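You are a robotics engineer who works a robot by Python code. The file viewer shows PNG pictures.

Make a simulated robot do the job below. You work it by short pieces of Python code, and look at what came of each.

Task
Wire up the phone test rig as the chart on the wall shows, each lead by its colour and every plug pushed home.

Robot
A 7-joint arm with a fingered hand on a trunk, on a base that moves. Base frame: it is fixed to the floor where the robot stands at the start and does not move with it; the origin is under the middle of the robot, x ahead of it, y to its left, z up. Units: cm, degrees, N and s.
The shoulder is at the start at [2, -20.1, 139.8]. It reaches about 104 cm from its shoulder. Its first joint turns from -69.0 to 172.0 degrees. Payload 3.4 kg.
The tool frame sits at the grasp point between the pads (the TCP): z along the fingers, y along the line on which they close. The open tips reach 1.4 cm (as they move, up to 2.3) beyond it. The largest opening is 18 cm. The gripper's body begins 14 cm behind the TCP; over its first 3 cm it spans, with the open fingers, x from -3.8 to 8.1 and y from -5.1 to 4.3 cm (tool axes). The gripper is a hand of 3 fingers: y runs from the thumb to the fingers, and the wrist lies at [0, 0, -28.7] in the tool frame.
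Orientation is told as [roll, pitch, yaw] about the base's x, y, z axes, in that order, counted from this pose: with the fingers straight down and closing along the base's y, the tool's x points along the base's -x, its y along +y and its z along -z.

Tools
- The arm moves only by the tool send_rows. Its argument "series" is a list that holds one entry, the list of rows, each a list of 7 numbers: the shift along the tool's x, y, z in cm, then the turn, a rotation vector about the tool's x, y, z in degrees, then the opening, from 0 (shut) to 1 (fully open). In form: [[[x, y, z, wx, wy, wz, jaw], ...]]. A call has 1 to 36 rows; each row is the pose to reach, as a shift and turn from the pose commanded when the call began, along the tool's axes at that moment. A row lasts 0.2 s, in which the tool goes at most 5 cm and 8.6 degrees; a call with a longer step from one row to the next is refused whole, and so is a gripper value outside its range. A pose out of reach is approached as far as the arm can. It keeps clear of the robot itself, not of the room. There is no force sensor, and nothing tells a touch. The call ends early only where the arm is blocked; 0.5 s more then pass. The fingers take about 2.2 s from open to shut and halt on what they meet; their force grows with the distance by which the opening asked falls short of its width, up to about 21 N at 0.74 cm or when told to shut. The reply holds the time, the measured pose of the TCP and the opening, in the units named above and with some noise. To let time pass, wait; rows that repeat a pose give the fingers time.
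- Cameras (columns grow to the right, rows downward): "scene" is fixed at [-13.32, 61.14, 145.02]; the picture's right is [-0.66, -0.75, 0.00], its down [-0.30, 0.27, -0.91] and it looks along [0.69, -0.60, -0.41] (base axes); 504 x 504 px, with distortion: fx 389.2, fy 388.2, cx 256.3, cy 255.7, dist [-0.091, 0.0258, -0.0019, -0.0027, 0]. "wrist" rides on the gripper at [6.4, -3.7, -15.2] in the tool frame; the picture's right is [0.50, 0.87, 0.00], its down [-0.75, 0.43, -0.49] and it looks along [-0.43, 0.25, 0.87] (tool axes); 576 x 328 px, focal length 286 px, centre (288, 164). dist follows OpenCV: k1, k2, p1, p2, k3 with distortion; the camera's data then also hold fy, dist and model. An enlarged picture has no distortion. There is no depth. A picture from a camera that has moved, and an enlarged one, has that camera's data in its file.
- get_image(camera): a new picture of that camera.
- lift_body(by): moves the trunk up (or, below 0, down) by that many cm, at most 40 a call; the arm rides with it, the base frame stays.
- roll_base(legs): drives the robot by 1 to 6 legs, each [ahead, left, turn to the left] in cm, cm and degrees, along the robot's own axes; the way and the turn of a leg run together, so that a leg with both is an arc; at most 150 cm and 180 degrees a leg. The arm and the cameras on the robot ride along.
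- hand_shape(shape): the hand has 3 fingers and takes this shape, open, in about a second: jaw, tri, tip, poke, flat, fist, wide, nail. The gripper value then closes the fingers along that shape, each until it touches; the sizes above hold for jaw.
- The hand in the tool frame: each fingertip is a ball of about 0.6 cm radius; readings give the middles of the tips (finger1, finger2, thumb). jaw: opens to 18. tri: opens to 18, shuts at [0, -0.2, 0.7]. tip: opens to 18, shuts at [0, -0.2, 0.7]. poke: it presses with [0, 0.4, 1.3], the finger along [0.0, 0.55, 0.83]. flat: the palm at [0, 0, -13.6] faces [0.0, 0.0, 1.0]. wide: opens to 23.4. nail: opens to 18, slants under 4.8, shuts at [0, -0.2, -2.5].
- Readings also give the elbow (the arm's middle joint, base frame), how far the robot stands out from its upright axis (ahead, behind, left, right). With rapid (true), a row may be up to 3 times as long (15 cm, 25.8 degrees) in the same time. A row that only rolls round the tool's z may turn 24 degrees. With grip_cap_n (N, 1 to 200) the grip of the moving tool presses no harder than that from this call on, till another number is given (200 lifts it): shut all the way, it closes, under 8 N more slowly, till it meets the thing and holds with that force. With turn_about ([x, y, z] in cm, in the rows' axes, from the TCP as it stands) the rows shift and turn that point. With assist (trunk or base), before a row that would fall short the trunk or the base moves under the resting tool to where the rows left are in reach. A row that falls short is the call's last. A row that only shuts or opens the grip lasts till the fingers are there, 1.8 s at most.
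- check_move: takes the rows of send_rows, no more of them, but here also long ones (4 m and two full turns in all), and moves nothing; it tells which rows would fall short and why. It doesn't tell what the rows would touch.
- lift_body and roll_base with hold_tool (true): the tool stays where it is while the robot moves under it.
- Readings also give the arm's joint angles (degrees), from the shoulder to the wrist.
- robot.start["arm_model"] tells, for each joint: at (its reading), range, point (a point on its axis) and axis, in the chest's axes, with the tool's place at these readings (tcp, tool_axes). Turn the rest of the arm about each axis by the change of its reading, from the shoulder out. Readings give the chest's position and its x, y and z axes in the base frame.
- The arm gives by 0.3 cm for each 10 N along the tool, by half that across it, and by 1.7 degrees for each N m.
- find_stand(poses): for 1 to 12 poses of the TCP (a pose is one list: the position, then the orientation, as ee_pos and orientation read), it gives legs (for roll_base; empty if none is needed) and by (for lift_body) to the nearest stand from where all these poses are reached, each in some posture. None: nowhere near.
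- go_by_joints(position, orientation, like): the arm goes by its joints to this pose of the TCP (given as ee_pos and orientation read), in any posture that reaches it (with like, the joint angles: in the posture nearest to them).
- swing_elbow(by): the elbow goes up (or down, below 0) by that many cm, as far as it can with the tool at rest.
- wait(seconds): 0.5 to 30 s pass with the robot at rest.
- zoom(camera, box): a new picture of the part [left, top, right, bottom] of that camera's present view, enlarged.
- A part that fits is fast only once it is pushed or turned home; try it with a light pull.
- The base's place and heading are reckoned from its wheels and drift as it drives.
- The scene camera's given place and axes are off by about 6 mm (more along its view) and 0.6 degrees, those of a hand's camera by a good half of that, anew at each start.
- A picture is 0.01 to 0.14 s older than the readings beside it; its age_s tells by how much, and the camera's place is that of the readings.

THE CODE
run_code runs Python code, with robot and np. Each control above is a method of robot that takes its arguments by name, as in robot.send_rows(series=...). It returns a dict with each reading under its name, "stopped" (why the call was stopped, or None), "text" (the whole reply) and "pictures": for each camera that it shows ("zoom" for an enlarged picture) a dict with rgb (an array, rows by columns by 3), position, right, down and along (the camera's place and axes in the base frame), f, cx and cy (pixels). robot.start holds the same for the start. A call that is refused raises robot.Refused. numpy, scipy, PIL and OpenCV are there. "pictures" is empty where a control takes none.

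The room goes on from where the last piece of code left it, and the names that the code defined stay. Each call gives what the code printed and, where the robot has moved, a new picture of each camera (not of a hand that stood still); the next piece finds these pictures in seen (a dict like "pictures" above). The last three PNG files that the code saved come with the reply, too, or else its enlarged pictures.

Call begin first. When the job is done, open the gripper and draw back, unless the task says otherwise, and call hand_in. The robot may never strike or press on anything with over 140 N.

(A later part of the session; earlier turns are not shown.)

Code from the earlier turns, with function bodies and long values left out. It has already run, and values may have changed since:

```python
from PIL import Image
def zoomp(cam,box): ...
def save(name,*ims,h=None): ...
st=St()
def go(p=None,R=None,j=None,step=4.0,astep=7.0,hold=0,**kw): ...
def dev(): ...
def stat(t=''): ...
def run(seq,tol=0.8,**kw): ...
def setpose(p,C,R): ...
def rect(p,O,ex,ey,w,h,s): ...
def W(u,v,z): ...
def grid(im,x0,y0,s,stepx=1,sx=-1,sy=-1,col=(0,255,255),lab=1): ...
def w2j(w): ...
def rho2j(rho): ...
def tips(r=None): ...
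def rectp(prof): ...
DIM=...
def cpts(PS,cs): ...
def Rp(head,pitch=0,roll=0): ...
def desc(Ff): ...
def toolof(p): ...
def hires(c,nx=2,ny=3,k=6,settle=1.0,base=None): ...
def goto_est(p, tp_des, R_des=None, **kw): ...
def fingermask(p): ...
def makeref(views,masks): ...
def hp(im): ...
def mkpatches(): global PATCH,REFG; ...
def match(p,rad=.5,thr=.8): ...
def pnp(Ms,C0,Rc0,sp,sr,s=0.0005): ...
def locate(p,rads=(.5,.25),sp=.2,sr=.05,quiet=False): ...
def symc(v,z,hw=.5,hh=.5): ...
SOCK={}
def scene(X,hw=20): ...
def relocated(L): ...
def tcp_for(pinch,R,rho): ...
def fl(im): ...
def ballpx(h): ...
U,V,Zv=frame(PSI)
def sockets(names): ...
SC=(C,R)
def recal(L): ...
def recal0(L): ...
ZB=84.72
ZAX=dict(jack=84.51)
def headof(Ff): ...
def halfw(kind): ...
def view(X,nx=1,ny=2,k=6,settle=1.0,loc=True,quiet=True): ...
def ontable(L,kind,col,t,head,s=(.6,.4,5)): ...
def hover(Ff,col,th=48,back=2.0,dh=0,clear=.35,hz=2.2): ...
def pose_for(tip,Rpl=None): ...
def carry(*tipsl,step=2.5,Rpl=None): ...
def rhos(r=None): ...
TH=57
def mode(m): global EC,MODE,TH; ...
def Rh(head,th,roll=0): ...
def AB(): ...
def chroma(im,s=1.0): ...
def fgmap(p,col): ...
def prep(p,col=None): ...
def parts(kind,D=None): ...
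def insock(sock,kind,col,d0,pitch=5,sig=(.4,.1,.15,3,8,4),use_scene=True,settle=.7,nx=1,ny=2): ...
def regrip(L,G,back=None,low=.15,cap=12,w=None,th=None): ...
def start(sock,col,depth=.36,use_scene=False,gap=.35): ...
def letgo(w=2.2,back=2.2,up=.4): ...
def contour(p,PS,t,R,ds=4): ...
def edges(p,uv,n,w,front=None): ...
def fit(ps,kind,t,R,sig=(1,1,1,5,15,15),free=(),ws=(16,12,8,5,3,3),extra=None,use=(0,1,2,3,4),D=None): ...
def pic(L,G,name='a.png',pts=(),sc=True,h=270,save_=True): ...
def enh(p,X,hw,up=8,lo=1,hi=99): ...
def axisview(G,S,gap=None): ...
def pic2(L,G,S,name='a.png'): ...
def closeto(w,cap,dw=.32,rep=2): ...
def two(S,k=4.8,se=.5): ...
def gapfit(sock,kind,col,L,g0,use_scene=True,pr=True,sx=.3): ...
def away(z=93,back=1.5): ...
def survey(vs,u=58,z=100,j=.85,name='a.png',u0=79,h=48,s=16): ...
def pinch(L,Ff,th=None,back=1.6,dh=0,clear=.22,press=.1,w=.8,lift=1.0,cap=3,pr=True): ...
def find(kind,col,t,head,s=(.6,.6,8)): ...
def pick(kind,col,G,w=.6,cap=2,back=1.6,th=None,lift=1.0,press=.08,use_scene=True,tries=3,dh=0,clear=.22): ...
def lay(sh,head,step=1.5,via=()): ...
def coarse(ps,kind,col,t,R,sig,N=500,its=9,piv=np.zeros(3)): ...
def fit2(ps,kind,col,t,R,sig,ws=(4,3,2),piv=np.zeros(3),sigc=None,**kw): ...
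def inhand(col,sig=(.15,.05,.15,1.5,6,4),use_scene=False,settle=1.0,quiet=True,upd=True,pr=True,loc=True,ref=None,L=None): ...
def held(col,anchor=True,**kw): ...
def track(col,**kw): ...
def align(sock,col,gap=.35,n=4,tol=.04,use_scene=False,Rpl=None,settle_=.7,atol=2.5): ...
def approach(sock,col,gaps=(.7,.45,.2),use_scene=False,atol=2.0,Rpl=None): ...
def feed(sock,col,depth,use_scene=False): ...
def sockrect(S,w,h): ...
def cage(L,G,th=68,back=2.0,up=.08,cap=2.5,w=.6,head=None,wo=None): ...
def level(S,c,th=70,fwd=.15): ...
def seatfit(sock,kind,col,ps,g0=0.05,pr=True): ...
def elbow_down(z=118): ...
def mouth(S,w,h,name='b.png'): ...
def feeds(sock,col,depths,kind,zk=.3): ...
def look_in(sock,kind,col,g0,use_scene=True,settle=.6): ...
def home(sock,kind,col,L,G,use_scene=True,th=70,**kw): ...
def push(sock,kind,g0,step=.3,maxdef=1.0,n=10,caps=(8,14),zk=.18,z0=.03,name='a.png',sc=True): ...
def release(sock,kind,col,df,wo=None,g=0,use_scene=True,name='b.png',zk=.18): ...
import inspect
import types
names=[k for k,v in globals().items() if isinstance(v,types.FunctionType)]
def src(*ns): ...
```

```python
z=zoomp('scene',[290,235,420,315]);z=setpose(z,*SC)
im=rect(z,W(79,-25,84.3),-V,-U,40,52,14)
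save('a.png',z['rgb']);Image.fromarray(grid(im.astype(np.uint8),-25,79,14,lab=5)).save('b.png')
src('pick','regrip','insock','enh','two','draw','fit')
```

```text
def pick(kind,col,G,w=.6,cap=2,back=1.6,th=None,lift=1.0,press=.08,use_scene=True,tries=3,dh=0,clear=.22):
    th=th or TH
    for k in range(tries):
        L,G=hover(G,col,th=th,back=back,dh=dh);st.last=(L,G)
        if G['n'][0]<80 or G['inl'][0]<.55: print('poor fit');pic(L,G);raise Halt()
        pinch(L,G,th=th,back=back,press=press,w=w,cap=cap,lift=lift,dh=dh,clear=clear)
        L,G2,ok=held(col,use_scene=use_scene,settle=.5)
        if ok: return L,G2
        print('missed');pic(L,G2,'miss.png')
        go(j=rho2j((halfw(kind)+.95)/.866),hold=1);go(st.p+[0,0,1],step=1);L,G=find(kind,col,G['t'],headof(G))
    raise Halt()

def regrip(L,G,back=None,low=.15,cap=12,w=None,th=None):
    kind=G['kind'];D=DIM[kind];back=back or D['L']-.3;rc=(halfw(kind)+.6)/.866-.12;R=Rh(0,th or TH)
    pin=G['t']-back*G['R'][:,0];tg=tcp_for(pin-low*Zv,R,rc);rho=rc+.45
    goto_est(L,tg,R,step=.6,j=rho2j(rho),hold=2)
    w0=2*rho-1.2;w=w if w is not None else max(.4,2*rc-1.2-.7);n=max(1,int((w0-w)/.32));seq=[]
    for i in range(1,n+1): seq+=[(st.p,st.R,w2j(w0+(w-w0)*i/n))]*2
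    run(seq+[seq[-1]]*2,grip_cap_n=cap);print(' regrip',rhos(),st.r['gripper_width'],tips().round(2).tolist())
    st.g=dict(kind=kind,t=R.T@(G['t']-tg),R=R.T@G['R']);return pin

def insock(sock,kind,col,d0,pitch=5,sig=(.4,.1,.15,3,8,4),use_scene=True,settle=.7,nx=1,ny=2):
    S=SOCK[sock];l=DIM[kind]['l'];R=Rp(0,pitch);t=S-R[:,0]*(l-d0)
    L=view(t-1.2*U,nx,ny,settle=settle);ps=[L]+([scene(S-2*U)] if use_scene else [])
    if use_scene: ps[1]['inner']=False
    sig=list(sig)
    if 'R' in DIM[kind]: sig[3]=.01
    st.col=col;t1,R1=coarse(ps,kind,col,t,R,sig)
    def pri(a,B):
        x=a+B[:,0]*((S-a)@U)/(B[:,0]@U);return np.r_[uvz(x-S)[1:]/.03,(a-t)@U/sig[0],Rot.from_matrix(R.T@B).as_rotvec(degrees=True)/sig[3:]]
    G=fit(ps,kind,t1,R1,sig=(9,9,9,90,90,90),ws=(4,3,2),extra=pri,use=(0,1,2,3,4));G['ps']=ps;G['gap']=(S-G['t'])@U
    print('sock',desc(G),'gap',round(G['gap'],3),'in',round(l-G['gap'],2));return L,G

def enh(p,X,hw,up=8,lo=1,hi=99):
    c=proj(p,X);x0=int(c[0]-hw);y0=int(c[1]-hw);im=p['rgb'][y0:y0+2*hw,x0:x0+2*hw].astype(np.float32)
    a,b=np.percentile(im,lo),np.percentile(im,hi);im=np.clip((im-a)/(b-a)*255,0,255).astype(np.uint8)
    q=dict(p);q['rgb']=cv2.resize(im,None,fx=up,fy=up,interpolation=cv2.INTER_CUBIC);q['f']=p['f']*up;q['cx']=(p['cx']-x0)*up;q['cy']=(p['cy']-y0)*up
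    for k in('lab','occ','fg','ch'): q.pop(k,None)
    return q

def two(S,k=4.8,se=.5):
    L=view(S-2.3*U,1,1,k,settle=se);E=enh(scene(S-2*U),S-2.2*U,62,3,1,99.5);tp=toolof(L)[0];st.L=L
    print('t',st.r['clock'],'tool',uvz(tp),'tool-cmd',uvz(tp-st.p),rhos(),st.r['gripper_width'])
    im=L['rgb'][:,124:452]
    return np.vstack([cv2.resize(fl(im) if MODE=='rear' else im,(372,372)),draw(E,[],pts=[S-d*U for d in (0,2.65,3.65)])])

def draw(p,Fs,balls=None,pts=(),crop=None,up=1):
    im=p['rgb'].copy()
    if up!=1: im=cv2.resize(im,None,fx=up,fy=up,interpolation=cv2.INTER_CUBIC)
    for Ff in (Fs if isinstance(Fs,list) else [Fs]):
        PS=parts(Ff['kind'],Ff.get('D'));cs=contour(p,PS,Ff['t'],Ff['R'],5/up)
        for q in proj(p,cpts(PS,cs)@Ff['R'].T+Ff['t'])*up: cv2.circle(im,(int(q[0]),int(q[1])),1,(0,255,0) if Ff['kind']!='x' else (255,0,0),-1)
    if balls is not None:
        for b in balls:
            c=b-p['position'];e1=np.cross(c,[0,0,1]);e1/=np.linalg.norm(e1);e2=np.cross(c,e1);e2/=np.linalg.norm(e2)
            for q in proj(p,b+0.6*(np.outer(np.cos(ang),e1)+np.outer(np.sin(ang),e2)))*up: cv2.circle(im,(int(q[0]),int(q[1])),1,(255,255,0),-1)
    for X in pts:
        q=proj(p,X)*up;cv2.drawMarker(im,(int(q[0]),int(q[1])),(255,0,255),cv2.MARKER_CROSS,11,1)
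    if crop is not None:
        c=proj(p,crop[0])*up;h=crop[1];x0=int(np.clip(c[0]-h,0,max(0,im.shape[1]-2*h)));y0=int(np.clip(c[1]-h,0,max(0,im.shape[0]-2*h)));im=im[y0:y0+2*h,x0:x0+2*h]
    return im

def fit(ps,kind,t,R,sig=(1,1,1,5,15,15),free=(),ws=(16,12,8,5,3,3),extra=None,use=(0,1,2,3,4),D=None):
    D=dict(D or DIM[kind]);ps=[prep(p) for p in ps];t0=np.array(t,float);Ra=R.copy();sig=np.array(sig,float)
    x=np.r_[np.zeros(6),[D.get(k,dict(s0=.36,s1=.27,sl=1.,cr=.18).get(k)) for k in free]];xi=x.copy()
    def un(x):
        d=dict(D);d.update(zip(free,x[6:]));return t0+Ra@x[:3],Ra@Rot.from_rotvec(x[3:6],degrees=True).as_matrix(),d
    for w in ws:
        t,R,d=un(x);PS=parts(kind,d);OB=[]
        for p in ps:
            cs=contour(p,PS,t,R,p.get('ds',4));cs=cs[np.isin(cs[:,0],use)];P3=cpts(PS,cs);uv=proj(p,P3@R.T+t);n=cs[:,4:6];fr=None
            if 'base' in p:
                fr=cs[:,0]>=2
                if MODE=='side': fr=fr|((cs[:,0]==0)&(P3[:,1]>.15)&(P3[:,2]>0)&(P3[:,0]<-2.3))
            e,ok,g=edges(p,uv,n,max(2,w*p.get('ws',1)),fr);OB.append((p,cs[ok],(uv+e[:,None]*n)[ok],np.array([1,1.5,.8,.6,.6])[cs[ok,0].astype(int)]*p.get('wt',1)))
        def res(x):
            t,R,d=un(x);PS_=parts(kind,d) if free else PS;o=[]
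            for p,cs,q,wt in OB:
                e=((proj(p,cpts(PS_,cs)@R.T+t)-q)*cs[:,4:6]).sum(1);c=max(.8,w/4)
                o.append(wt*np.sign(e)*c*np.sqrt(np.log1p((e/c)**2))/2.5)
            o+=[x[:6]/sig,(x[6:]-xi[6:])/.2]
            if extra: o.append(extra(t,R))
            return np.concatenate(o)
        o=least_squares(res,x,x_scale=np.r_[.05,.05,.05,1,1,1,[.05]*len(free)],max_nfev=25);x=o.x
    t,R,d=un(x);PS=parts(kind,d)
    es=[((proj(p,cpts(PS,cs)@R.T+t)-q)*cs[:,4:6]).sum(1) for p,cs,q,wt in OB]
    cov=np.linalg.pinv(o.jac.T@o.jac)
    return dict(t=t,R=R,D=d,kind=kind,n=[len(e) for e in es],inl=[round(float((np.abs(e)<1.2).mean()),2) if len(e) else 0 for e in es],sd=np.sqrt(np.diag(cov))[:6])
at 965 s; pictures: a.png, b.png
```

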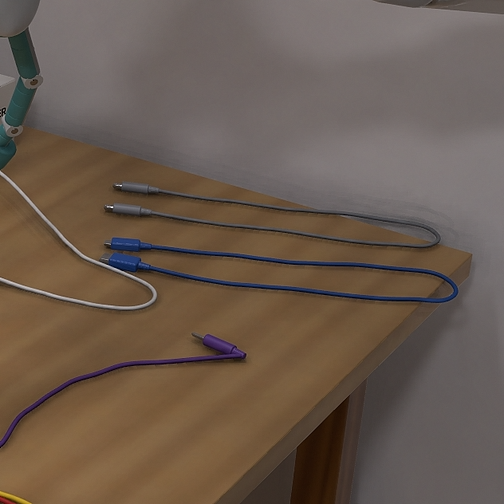

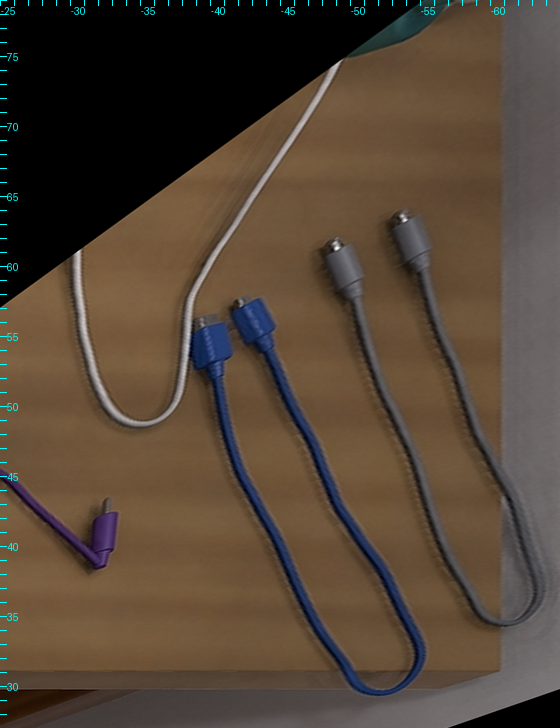

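```python
print(MODE,TH)
L,G=hover(dict(kind='A',t=W(55.3,-39.0,ZAX['A']),R=Rp(11)),'blue',th=TH,back=1.9)
pic(L,G);stat()
save('b.png',(fgmap(L,'blue')*255).astype(np.uint8)[...,None].repeat(3,2))
```

```text
side 57
hover sh [ 55.34 -39.5   84.46] head 13.0 pitch 0.1 roll -0.1 n [163] inl [0.9] sd [0.02 0.01 0.02 0.84 0.35 0.21]
 t 972.5 pos [58.7, -31.03, 88.16] dev [0.13 0.12 0.01] [0.06 0.13 0.3 ] w 2.74 elb [3.85, -44.34, 119.49] q [2.3, 68.5, -39.6, 91.7, -10.9, 1.0, -107.4]
at 973 s; pictures: scene, wrist, a.png, b.png
```

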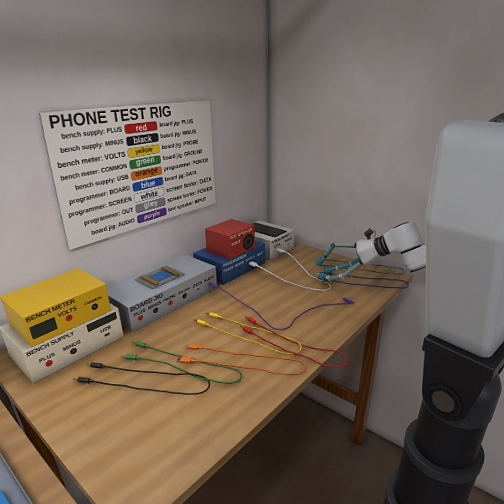

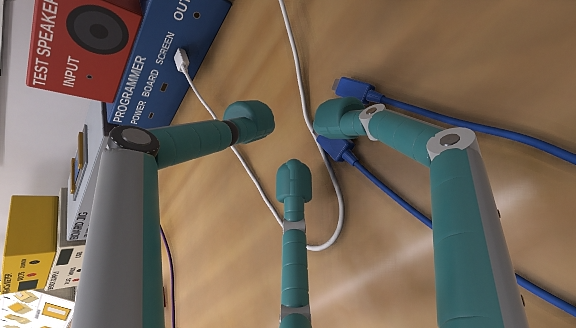

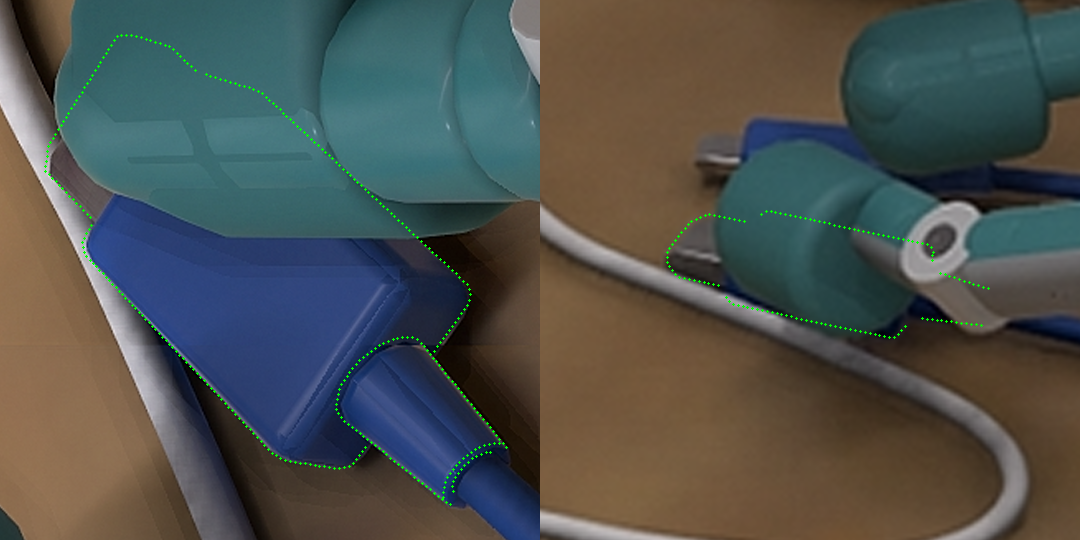

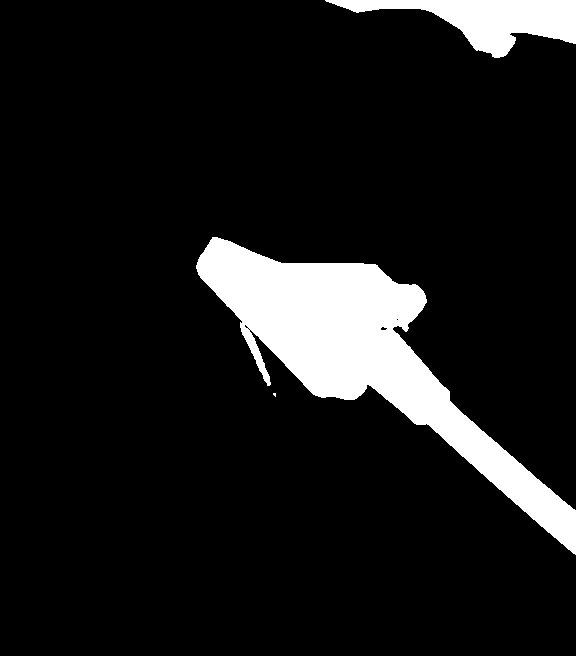

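```python
GA=G;R=Rh(headof(G),TH);ax=G['R'][:,0];lf=G['R'][:,1]
def pinp(back,lat=0): 
    p=G['t']-back*ax+lat*lf;p[2]=ZB;return p
rho=1.7/.866
goto_est(L,tcp_for(pinp(4.6),R,rho)+[0,0,1.2],R,step=1,j=rho2j(rho));off=st.p-(tcp_for(pinp(4.6),R,rho)+[0,0,1.2])
go(tcp_for(pinp(4.6),R,rho)+off-[0,0,.03],step=.4,hold=1)
rho=2.2/.866
go(tcp_for(pinp(4.6,.45),R,rho)+off-[0,0,.03],j=rho2j(rho),step=.3,hold=1)
go(tcp_for(pinp(1.7,.45),R,rho)+off-[0,0,.03],step=.4,hold=1)
print(tips())
go(st.p+[0,0,2.2],step=1)
L,G=hover(GA,'blue',th=TH,back=1.9);pic(L,G,sc=False)
```

```text
[[ 53.83 -41.57  84.68]
 [ 52.81 -37.29  84.67]
 [ 55.39 -39.07  87.99]]
hover sh [ 55.34 -39.48  84.47] head 13.0 pitch 0.2 roll 0.0 n [176] inl [0.94] sd [0.02 0.01 0.02 0.87 0.28 0.2 ]
at 982 s; pictures: scene, wrist, a.png
```

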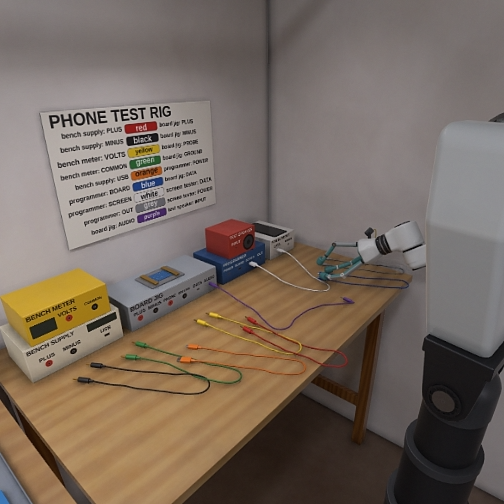

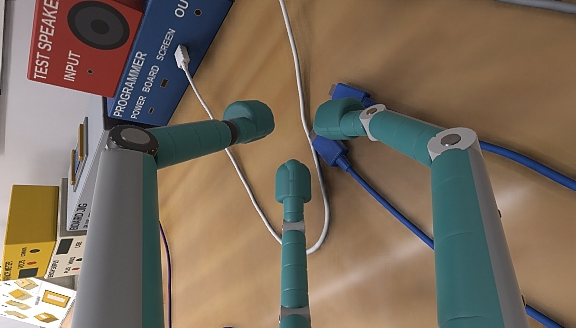

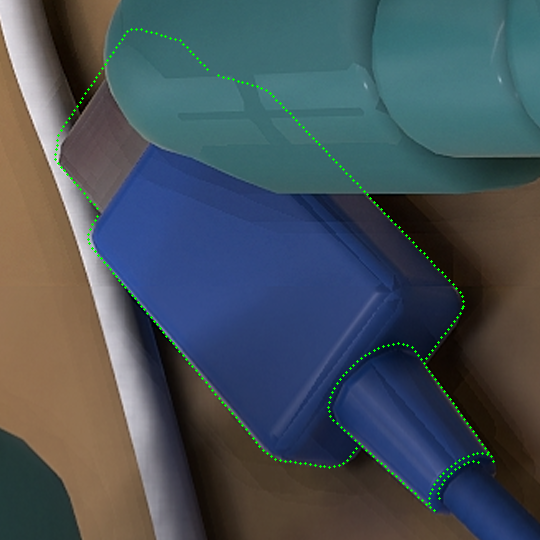

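```python
def pinch(L,Ff,th=None,back=1.6,dh=0,clear=.22,press=.1,w=.8,lift=1.0,cap=3,pr=True,slide=0):
    th=th or TH;kind=Ff['kind'];rc=(halfw(kind)+.6)/.866;rho=rc+clear/.866;R=Rh(headof(Ff)+dh,th);rf=rc-.15
    pin=Ff['t']-back*Ff['R'][:,0];pin[2]=ZB;sl=slide*Ff['R'][:,0]*[1,1,0]
    goto_est(L,tcp_for(pin-sl,R,rho)+[0,0,1.0],R,step=1,j=rho2j(rho));go(st.p-[0,0,1.0],step=.4,hold=1)
    if slide: go(st.p+sl,step=.4,hold=1)
    p0=st.p.copy();p1=p0+tcp_for(pin,R,rf)-tcp_for(pin,R,rho)-[0,0,press]
    w0=2*rho-1.2;n=max(1,int((w0-w)/.32));seq=[]
    for i in range(1,n+1): seq+=[(p0+(p1-p0)*min(1,i/max(1,n-.9)),st.R,w2j(w0+(w-w0)*i/n))]*2
    run(seq+[seq[-1]]*2,grip_cap_n=cap)
    if pr: print(' shut t',st.r['clock'],'z',tips()[:,2],rhos(),st.r['gripper_width'],'dev',dev()[0])
    if lift: go(st.p+[0,0,lift+press],step=max(.4,lift/4))
    st.g=dict(kind=kind,t=R.T@(Ff['t']-tcp_for(pin,R,rf)-[0,0,.05]),R=R.T@Ff['R'])
pinch(L,G,back=1.9,press=.12,w=1.1,cap=4,slide=2.5)
L,G,ok=held('blue',use_scene=True,settle=.5);print(ok);pic(L,G)
```

```text
shut t 992.9 z [84.85 84.92 86.04] [1.44 1.29 0.9 ] 1.5 dev [0.04 0.14 0.11]
hand sh [ 55.48 -39.56  85.62] head 12.1 pitch 0.1 roll -0.0 n [107, 24] inl [0.77, 0.88] tip [ 56.42 -39.36  85.62] pinch [-1.95 -0.01  0.31] dtip [ 0.14 -0.1   0.3 ] drot [ 0.1 -0.  -1.1]
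True
at 994 s; pictures: scene, wrist, a.png
```

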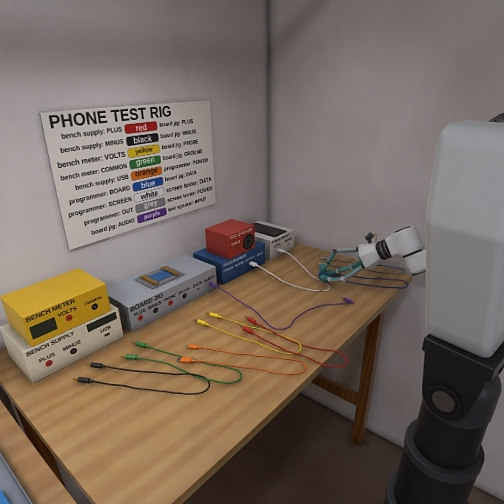

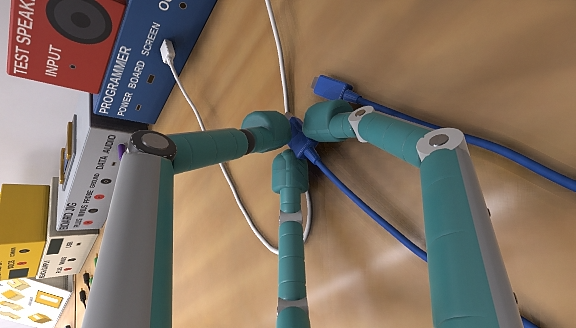

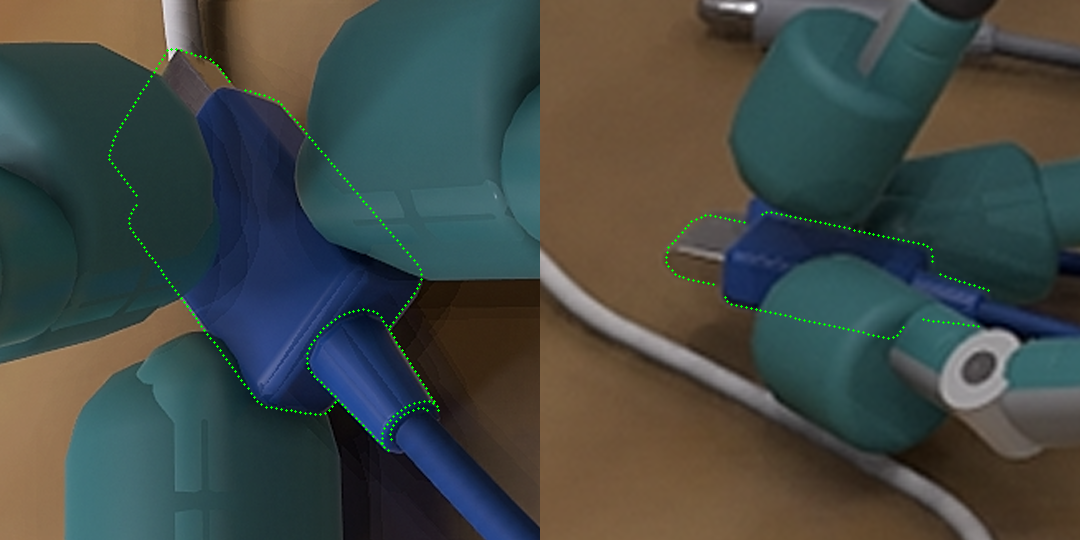

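```python
S=SOCK['pBOARD']
carry(W(57,-39,88.5),W(63,-28,89),W(70,-23.9,87.4),step=1.5)
L,G,ok=held('blue',use_scene=True,settle=.8);L,G,ok=held('blue',use_scene=True,settle=.5);print(ok,rhos());pic(L,G)
```

```text
hand sh [ 69.08 -23.67  87.47] head 0.9 pitch -0.4 roll 1.8 n [107, 29] inl [0.76, 1.0] tip [ 70.03 -23.65  87.46] pinch [-1.96 -0.01  0.32] dtip [ 0.01  0.03 -0.03] drot [1.6 0.4 0.5]
hand sh [ 69.07 -23.68  87.47] head 0.8 pitch -0.4 roll 3.2 n [108, 28] inl [0.82, 1.0] tip [ 70.03 -23.66  87.46] pinch [-1.97  0.    0.32] dtip [ 0.   -0.    0.01] drot [ 1.4 -0.  -0. ]
True [1.44 1.29 0.9 ]
at 1000 s; pictures: scene, wrist, a.png
```

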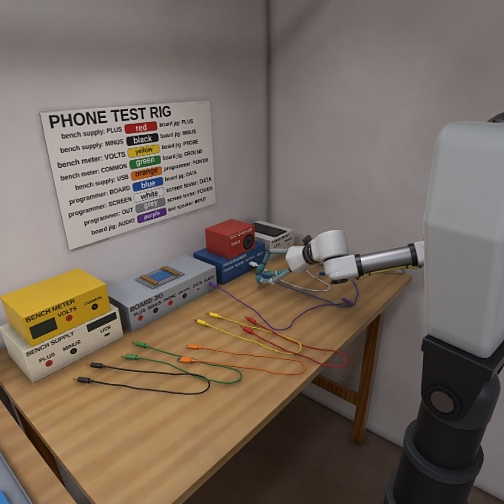

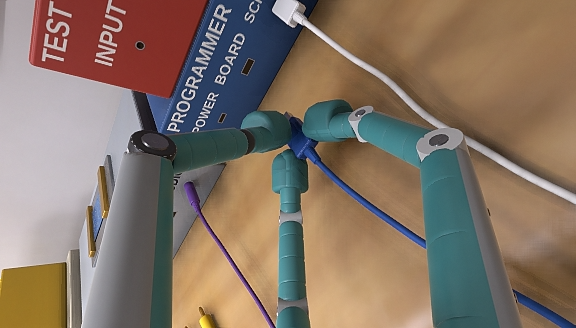

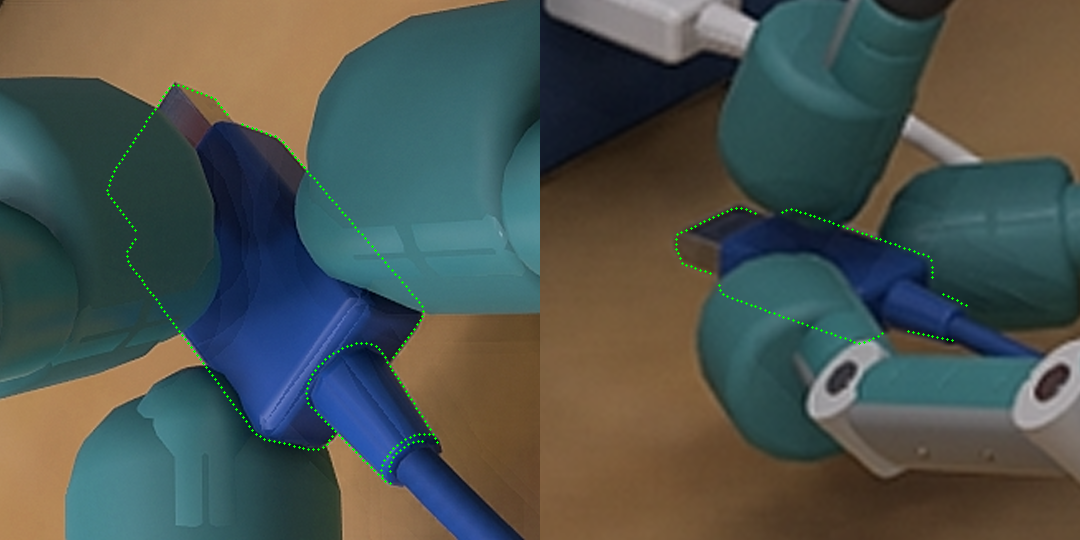

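```python
for i in range(2): L,G,ok=held('blue',use_scene=True,settle=.5)
carry(S-U,step=1.5)
L,G=approach('pBOARD','blue')
L,G=feed('pBOARD','blue',.25);pic2(L,G,S);mouth(S,1.3,.55)
```

```text
hand sh [ 69.08 -23.68  87.47] head 0.8 pitch -0.3 roll 4.0 n [106, 27] inl [0.87, 1.0] tip [ 70.03 -23.66  87.47] pinch [-1.97  0.01  0.32] dtip [ 0. -0.  0.] drot [ 0.8 -0.1 -0. ]
hand sh [ 69.08 -23.67  87.47] head 0.9 pitch -0.4 roll 4.7 n [106, 28] inl [0.85, 1.0] tip [ 70.03 -23.66  87.46] pinch [-1.97  0.01  0.31] dtip [-0. -0. -0.] drot [0.6 0.1 0. ]
 appr [-0.71 -0.04  0.03] dtip [ 0.   -0.    0.01] drot [-0.  -0.3 -0.1] [103] [0.83]
 appr [-0.42 -0.01  0.01] dtip [ 0.   -0.01  0.01] drot [ 0.  -0.2 -0.2] [101] [0.85]
 appr [-0.17  0.01  0.  ] dtip [ 0.   -0.01  0.01] drot [-0.  -0.1 -0.2] [107] [0.85]
 feed 0.25 tip [ 0.12  0.02 -0.05] dtip [-0.03  0.04 -0.03] drot [-0.   0.4  0.6] [99] [0.9] hand [-0.08  0.15  0.  ] [1.44 1.29 0.9 ]
at 1010 s; pictures: scene, wrist, a.png, b.png
```

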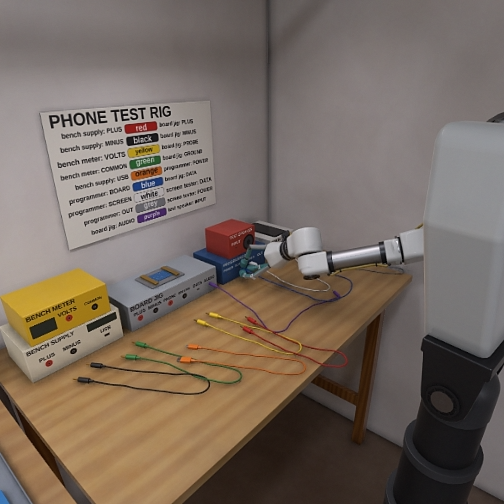

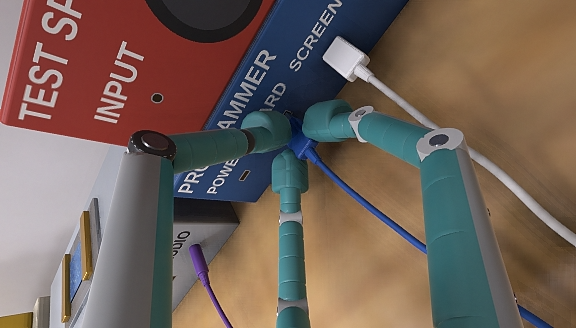

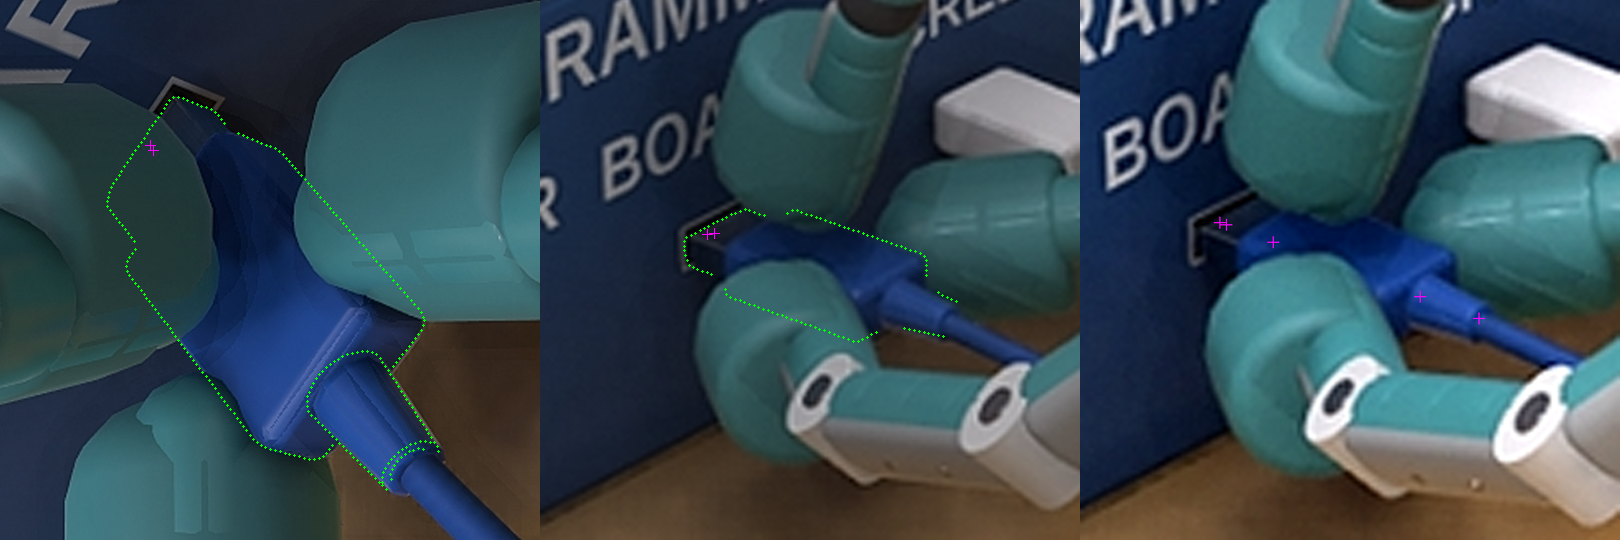

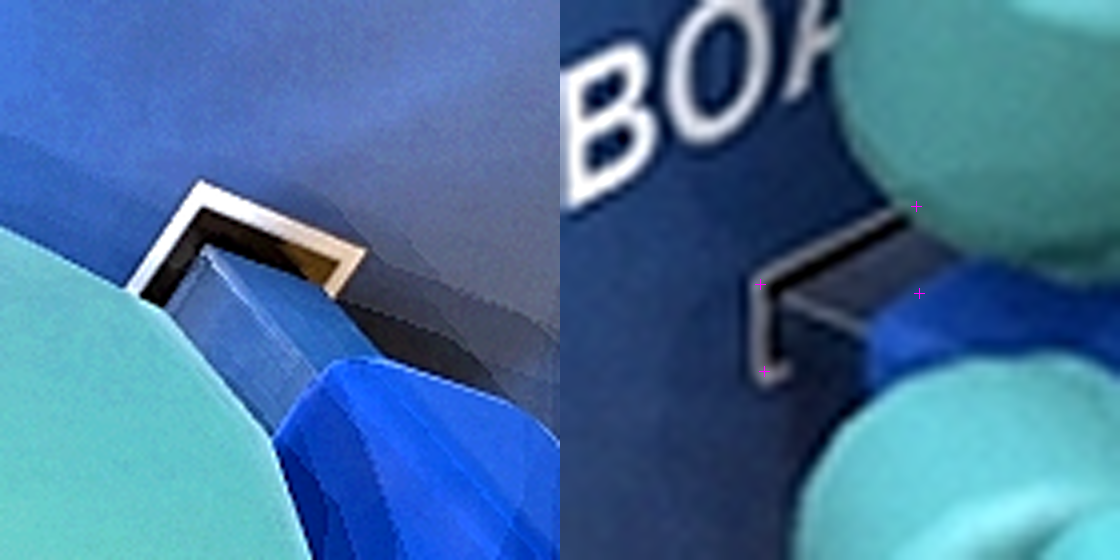

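```python
go(grip_cap_n=10,hold=2)
give,g=feeds('pBOARD','blue',[.5,.75,1.0],'A')
```

```text
feed 0.5 hand-tip [0.34 0.01 0.04] give 0.16 gap 0.53 ] head -1.6 pitch -1.5 roll -0.1 n [90] inl [0.9] [1.29 1.15 0.4 ]
 feed 0.75 hand-tip [0.55 0.06 0.17] give 0.20 gap 0.33 ] head -3.1 pitch -2.8 roll -0.3 n [95] inl [0.81] [1.32 1.15 0.46]
 feed 1.0 hand-tip [0.66 0.1  0.09] give 0.34 gap 0.34 ] head -3.2 pitch -1.9 roll -0.5 n [96] inl [0.85] [1.25 1.15 0.46]
at 1017 s; pictures: scene, wrist, a.png
```

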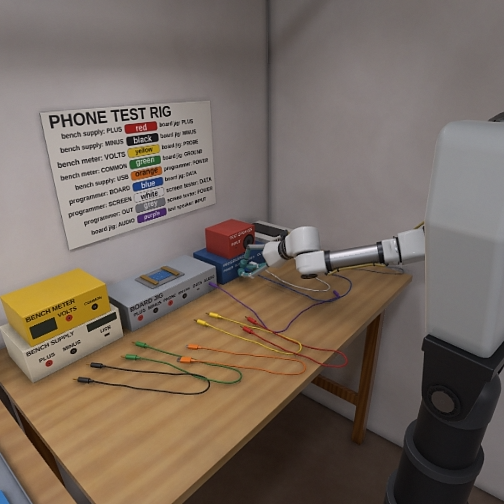

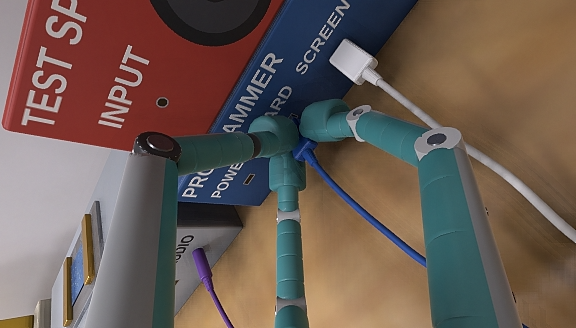

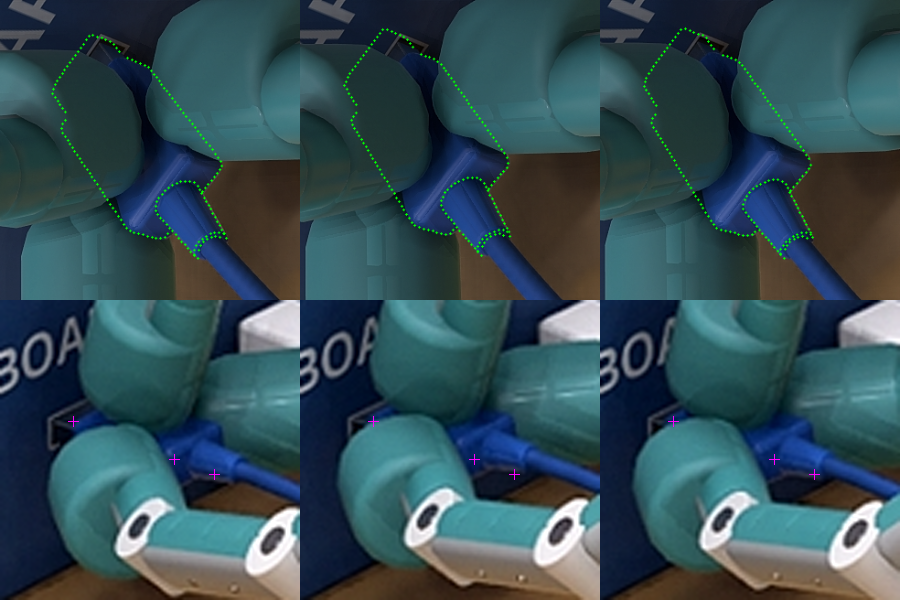

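```python
L,G=release('pBOARD','A','blue',give,g=g,name='c.png')
```

```text
seat gap 0.475 sh [ 76.78 -23.82  87.24] head -2.1 pitch -4.1 roll -0.3 n [141, 33] inl [0.91, 1.0] sd [0.03 0.01 0.03 1.12 0.66 0.37]
at 1021 s; pictures: scene, wrist, c.png
```

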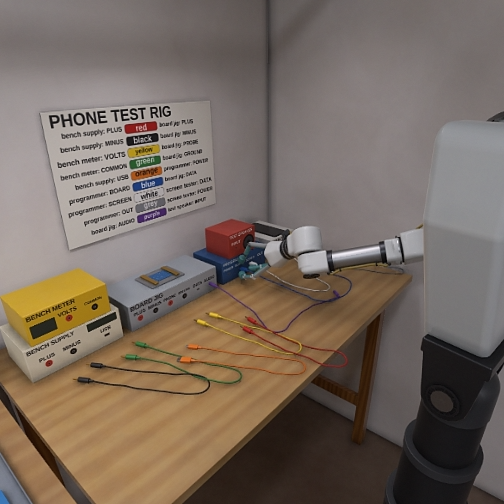

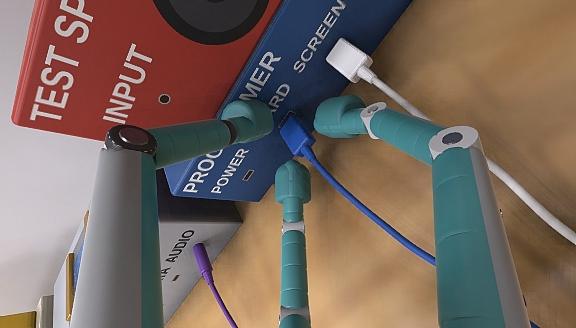

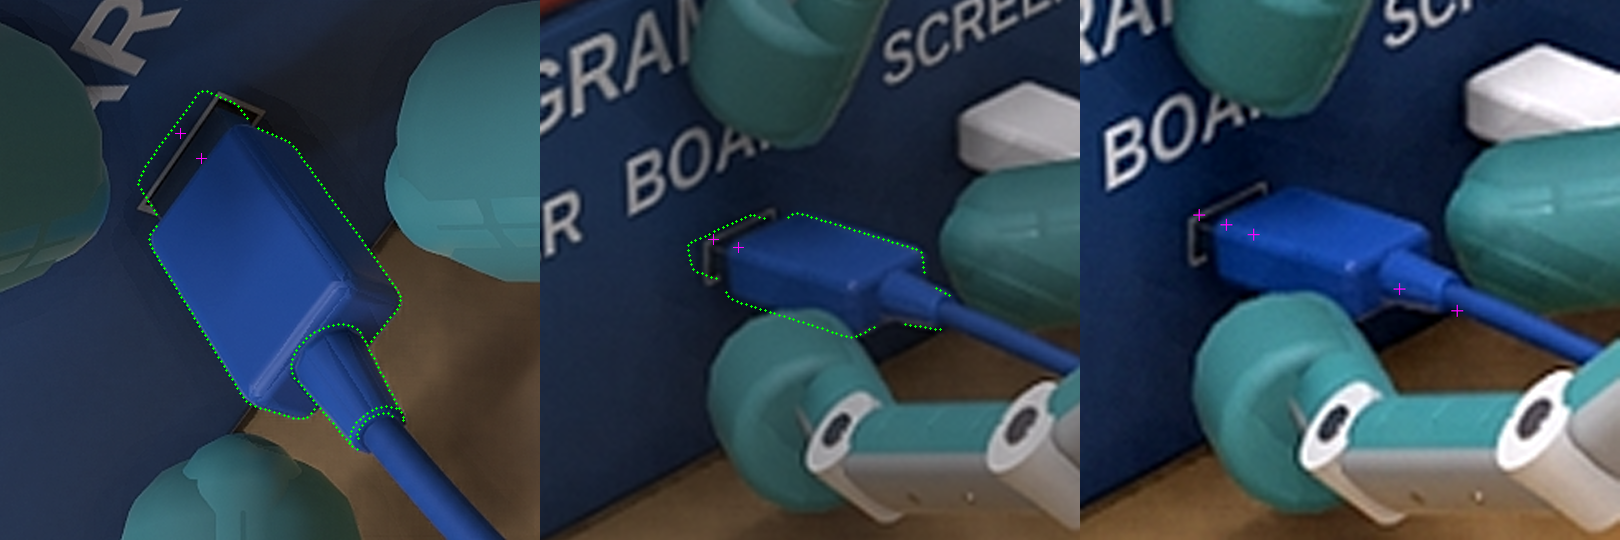

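```python
L,G=home('pBOARD','A','blue',L,G)
```

```text
cage [1.3  1.2  1.13] 1.58 [[73.86, -24.89, 86.9], [73.86, -22.67, 86.94], [74.42, -23.79, 88.53]] [ 74.03 -23.72  87.43]
 push 0 adv -0.13/0.48 give [0.43 0.07 0.18] centre [-3.32 -0.08 -0.16] [0.88 1.02 0.71]
 push 1 adv 0.08/0.48 give [0.52 0.08 0.17] centre [-3.11 -0.08 -0.07] [0.93 1.06 0.21]
 push 2 adv 0.37/0.48 give [0.53 0.07 0.15] centre [-2.82 -0.07 -0.03] [0.93 1.06 0.21]
 push 3 adv 0.41/0.48 give [0.79 0.07 0.2 ] centre [-2.78 -0.07 -0.08] [1.03 1.06 0.21]
 push 4 adv 0.45/0.48 give [1.05 0.07 0.28] centre [-2.74 -0.07 -0.11] [1.03 1.06 0.21]
seat gap 0.028 sh [ 77.22 -23.86  87.19] head -0.2 pitch 2.4 roll 0.3 n [122, 53] inl [0.93, 0.96] sd [0.03 0.01 0.02 1.07 0.58 0.39]
at 1042 s; pictures: scene, wrist, a.png, b.png
```

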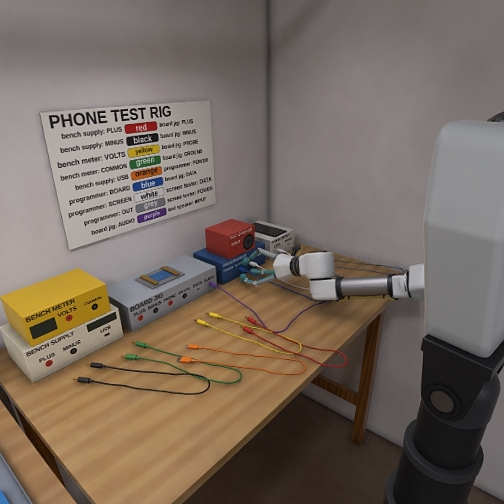

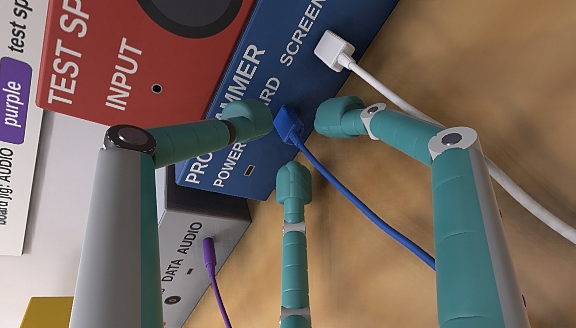

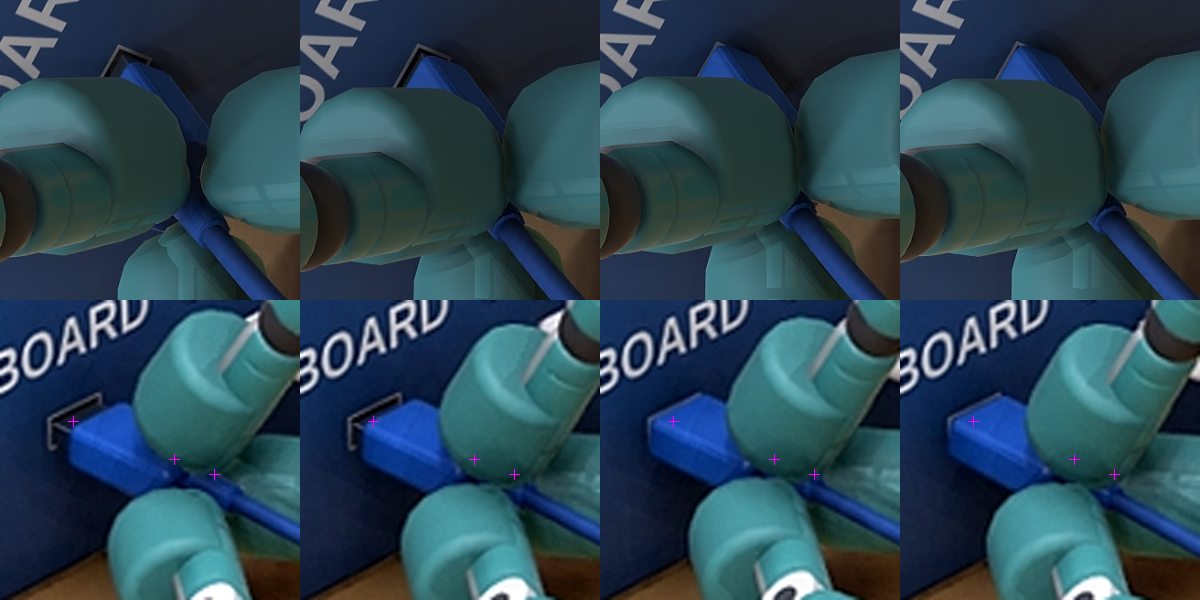

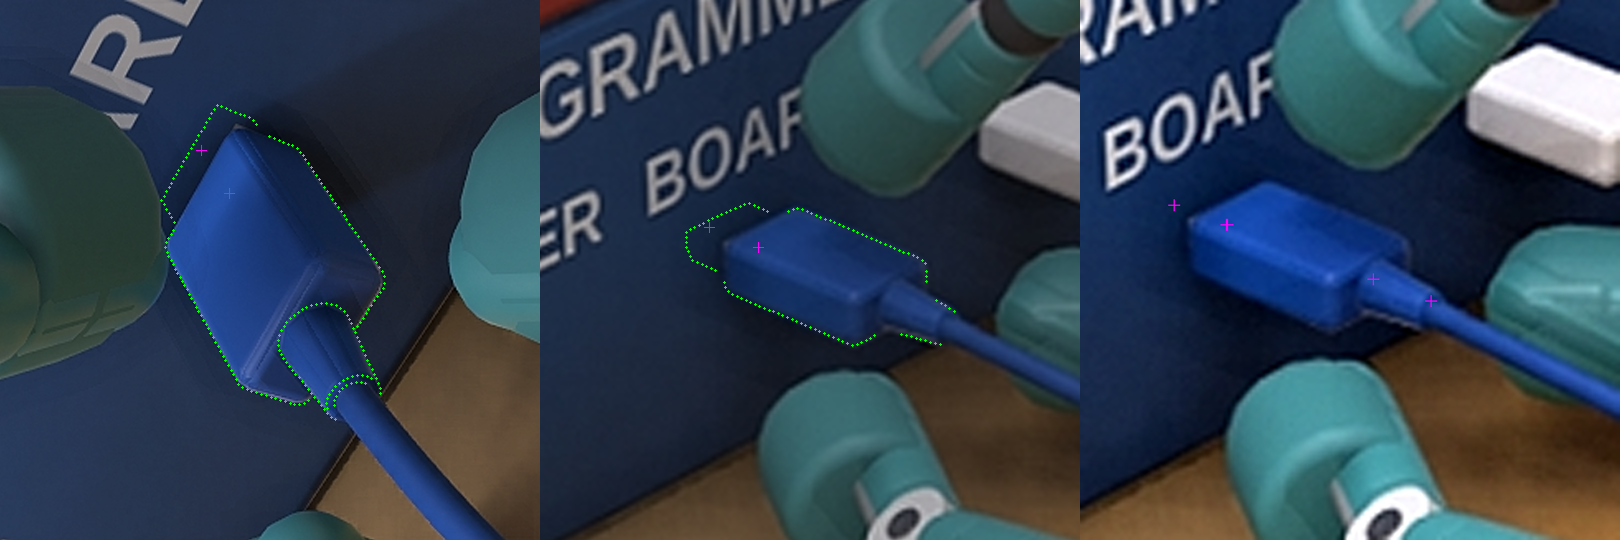

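```python
away();P=survey([-47,-36],u=54,z=104);elbow_down()
```

```text
elbow t 1054.2 pos [58.71, -27.57, 104.17] dev [0. 0. 0.] [0. 0. 0.] w 15.25 elb [11.32, -41.84, 118.72] q [23.8, 60.1, -21.4, 118.6, 53.6, -80.4, -152.6]
at 1054 s; pictures: scene, wrist, a.png
```

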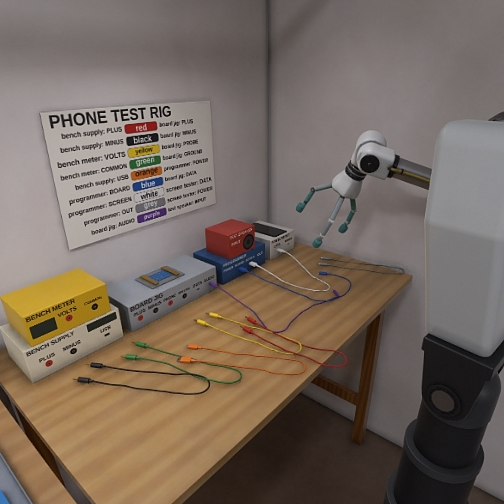

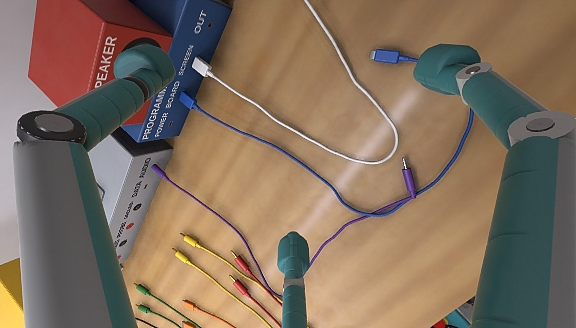

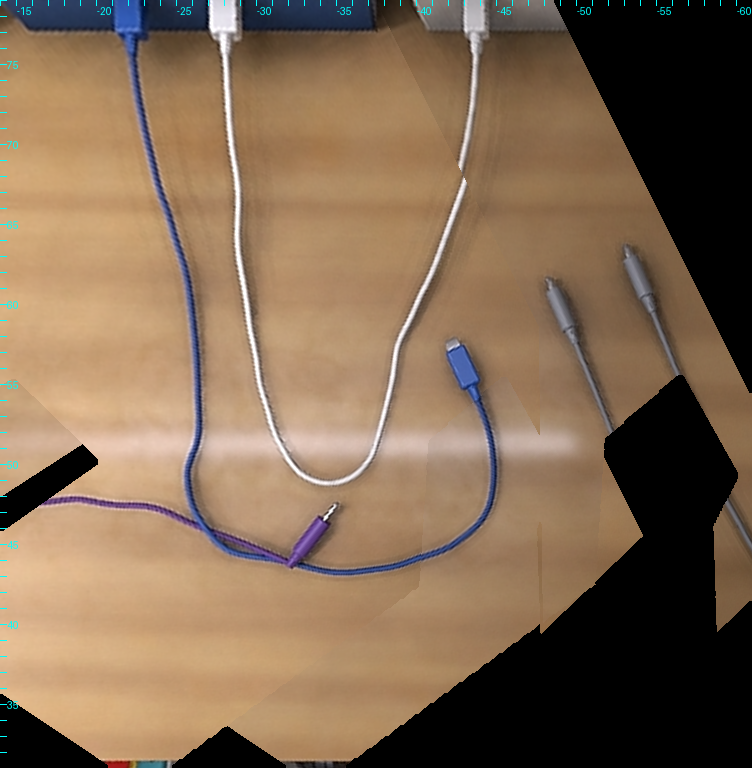

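```python
L,G=hover(dict(kind='C',t=W(57.2,-42.3,ZAX['C']),R=Rp(23)),'blue',th=TH,back=1.9);stat()
im0=pic(L,G,sc=False,save_=False)
if G['n'][0]>80 and G['inl'][0]>.7:
    pinch(L,G,back=1.85,press=.1,w=.9,cap=4)
    L,G,ok=held('blue',use_scene=True,settle=.5);print(ok)
save('a.png',*im0,*pic(L,G,save_=False))
```

```text
HALT None ['out of reach, approached as far as the arm can: row 4 (row 4: joint 7 at its end (1 is at the shoulder); short by 0.4 cm and 2.0 degrees)'] [-0.97  2.57 -0.12] [-3.46  9.92 -8.85]
clock: 1055.9
ee_pos: [60.1, -31.95, 104.05]
orientation: [-46.6, -1.4, 112.4]
gripper_width: 4.0
shape: jaw
fingertips: [[2.15, 1.26, 0.69], [-2.37, 1.33, 0.69], [-0.03, -2.65, 0.69]]
joint angles: [24.1, 83.8, -39.0, 113.3, 72.8, -32.4, -170.6]
elbow: [5.37, -47.13, 131.02]
out of reach, approached as far as the arm can: row 4 (row 4: joint 7 at its end (1 is at the shoulder); short by 0.4 cm and 2.0 degrees)
joints allow a turn about the tool's z of: [350.0, 0.0]
trunk travel left (down, up): [-46.3, 7.9]
robot x, y, heading: [-1.58, 11.08, 0.1]
stands out: [64.7, 28.0, 26.9, 66.3]
chest position: [-1.03, 10.14, 135.84]
chest axes: [[1.0, 0.0004, -0.0052], [-0.0003, 1.0, 0.0062], [0.0052, -0.0062, 1.0]]
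Traceback (most recent call last):
  File "code104", line 1, in <module>
    L,G=hover(dict(kind='C',t=W(57.2,-42.3,ZAX['C']),R=Rp(23)),'blue',th=TH,back=1.9);stat()
        ~~~~~^^^^^^^^^^^^^^^^^^^^^^^^^^^^^^^^^^^^^^^^^^^^^^^^^^^^^^^^^^^^^^^^^^^^^^^^
  File "code35", line 17, in hover
    if np.linalg.norm((st.p-tg)[:2])>2: go(np.r_[tg[:2],max(st.p[2],tg[2]+5)],R,j=rho2j(rho),step=3,astep=6)
                                        ~~^^^^^^^^^^^^^^^^^^^^^^^^^^^^^^^^^^^^^^^^^^^^^^^^^^^^^^^^^^^^^^^^^^
  File "code6", line 41, in go
    return run(seq,**kw)
  File "code10", line 12, in run
    sync(robot.wait(seconds=1));raise Halt()
                                ^^^^^^^^^^^^
Halt
at 1057 s; pictures: scene, wrist
```

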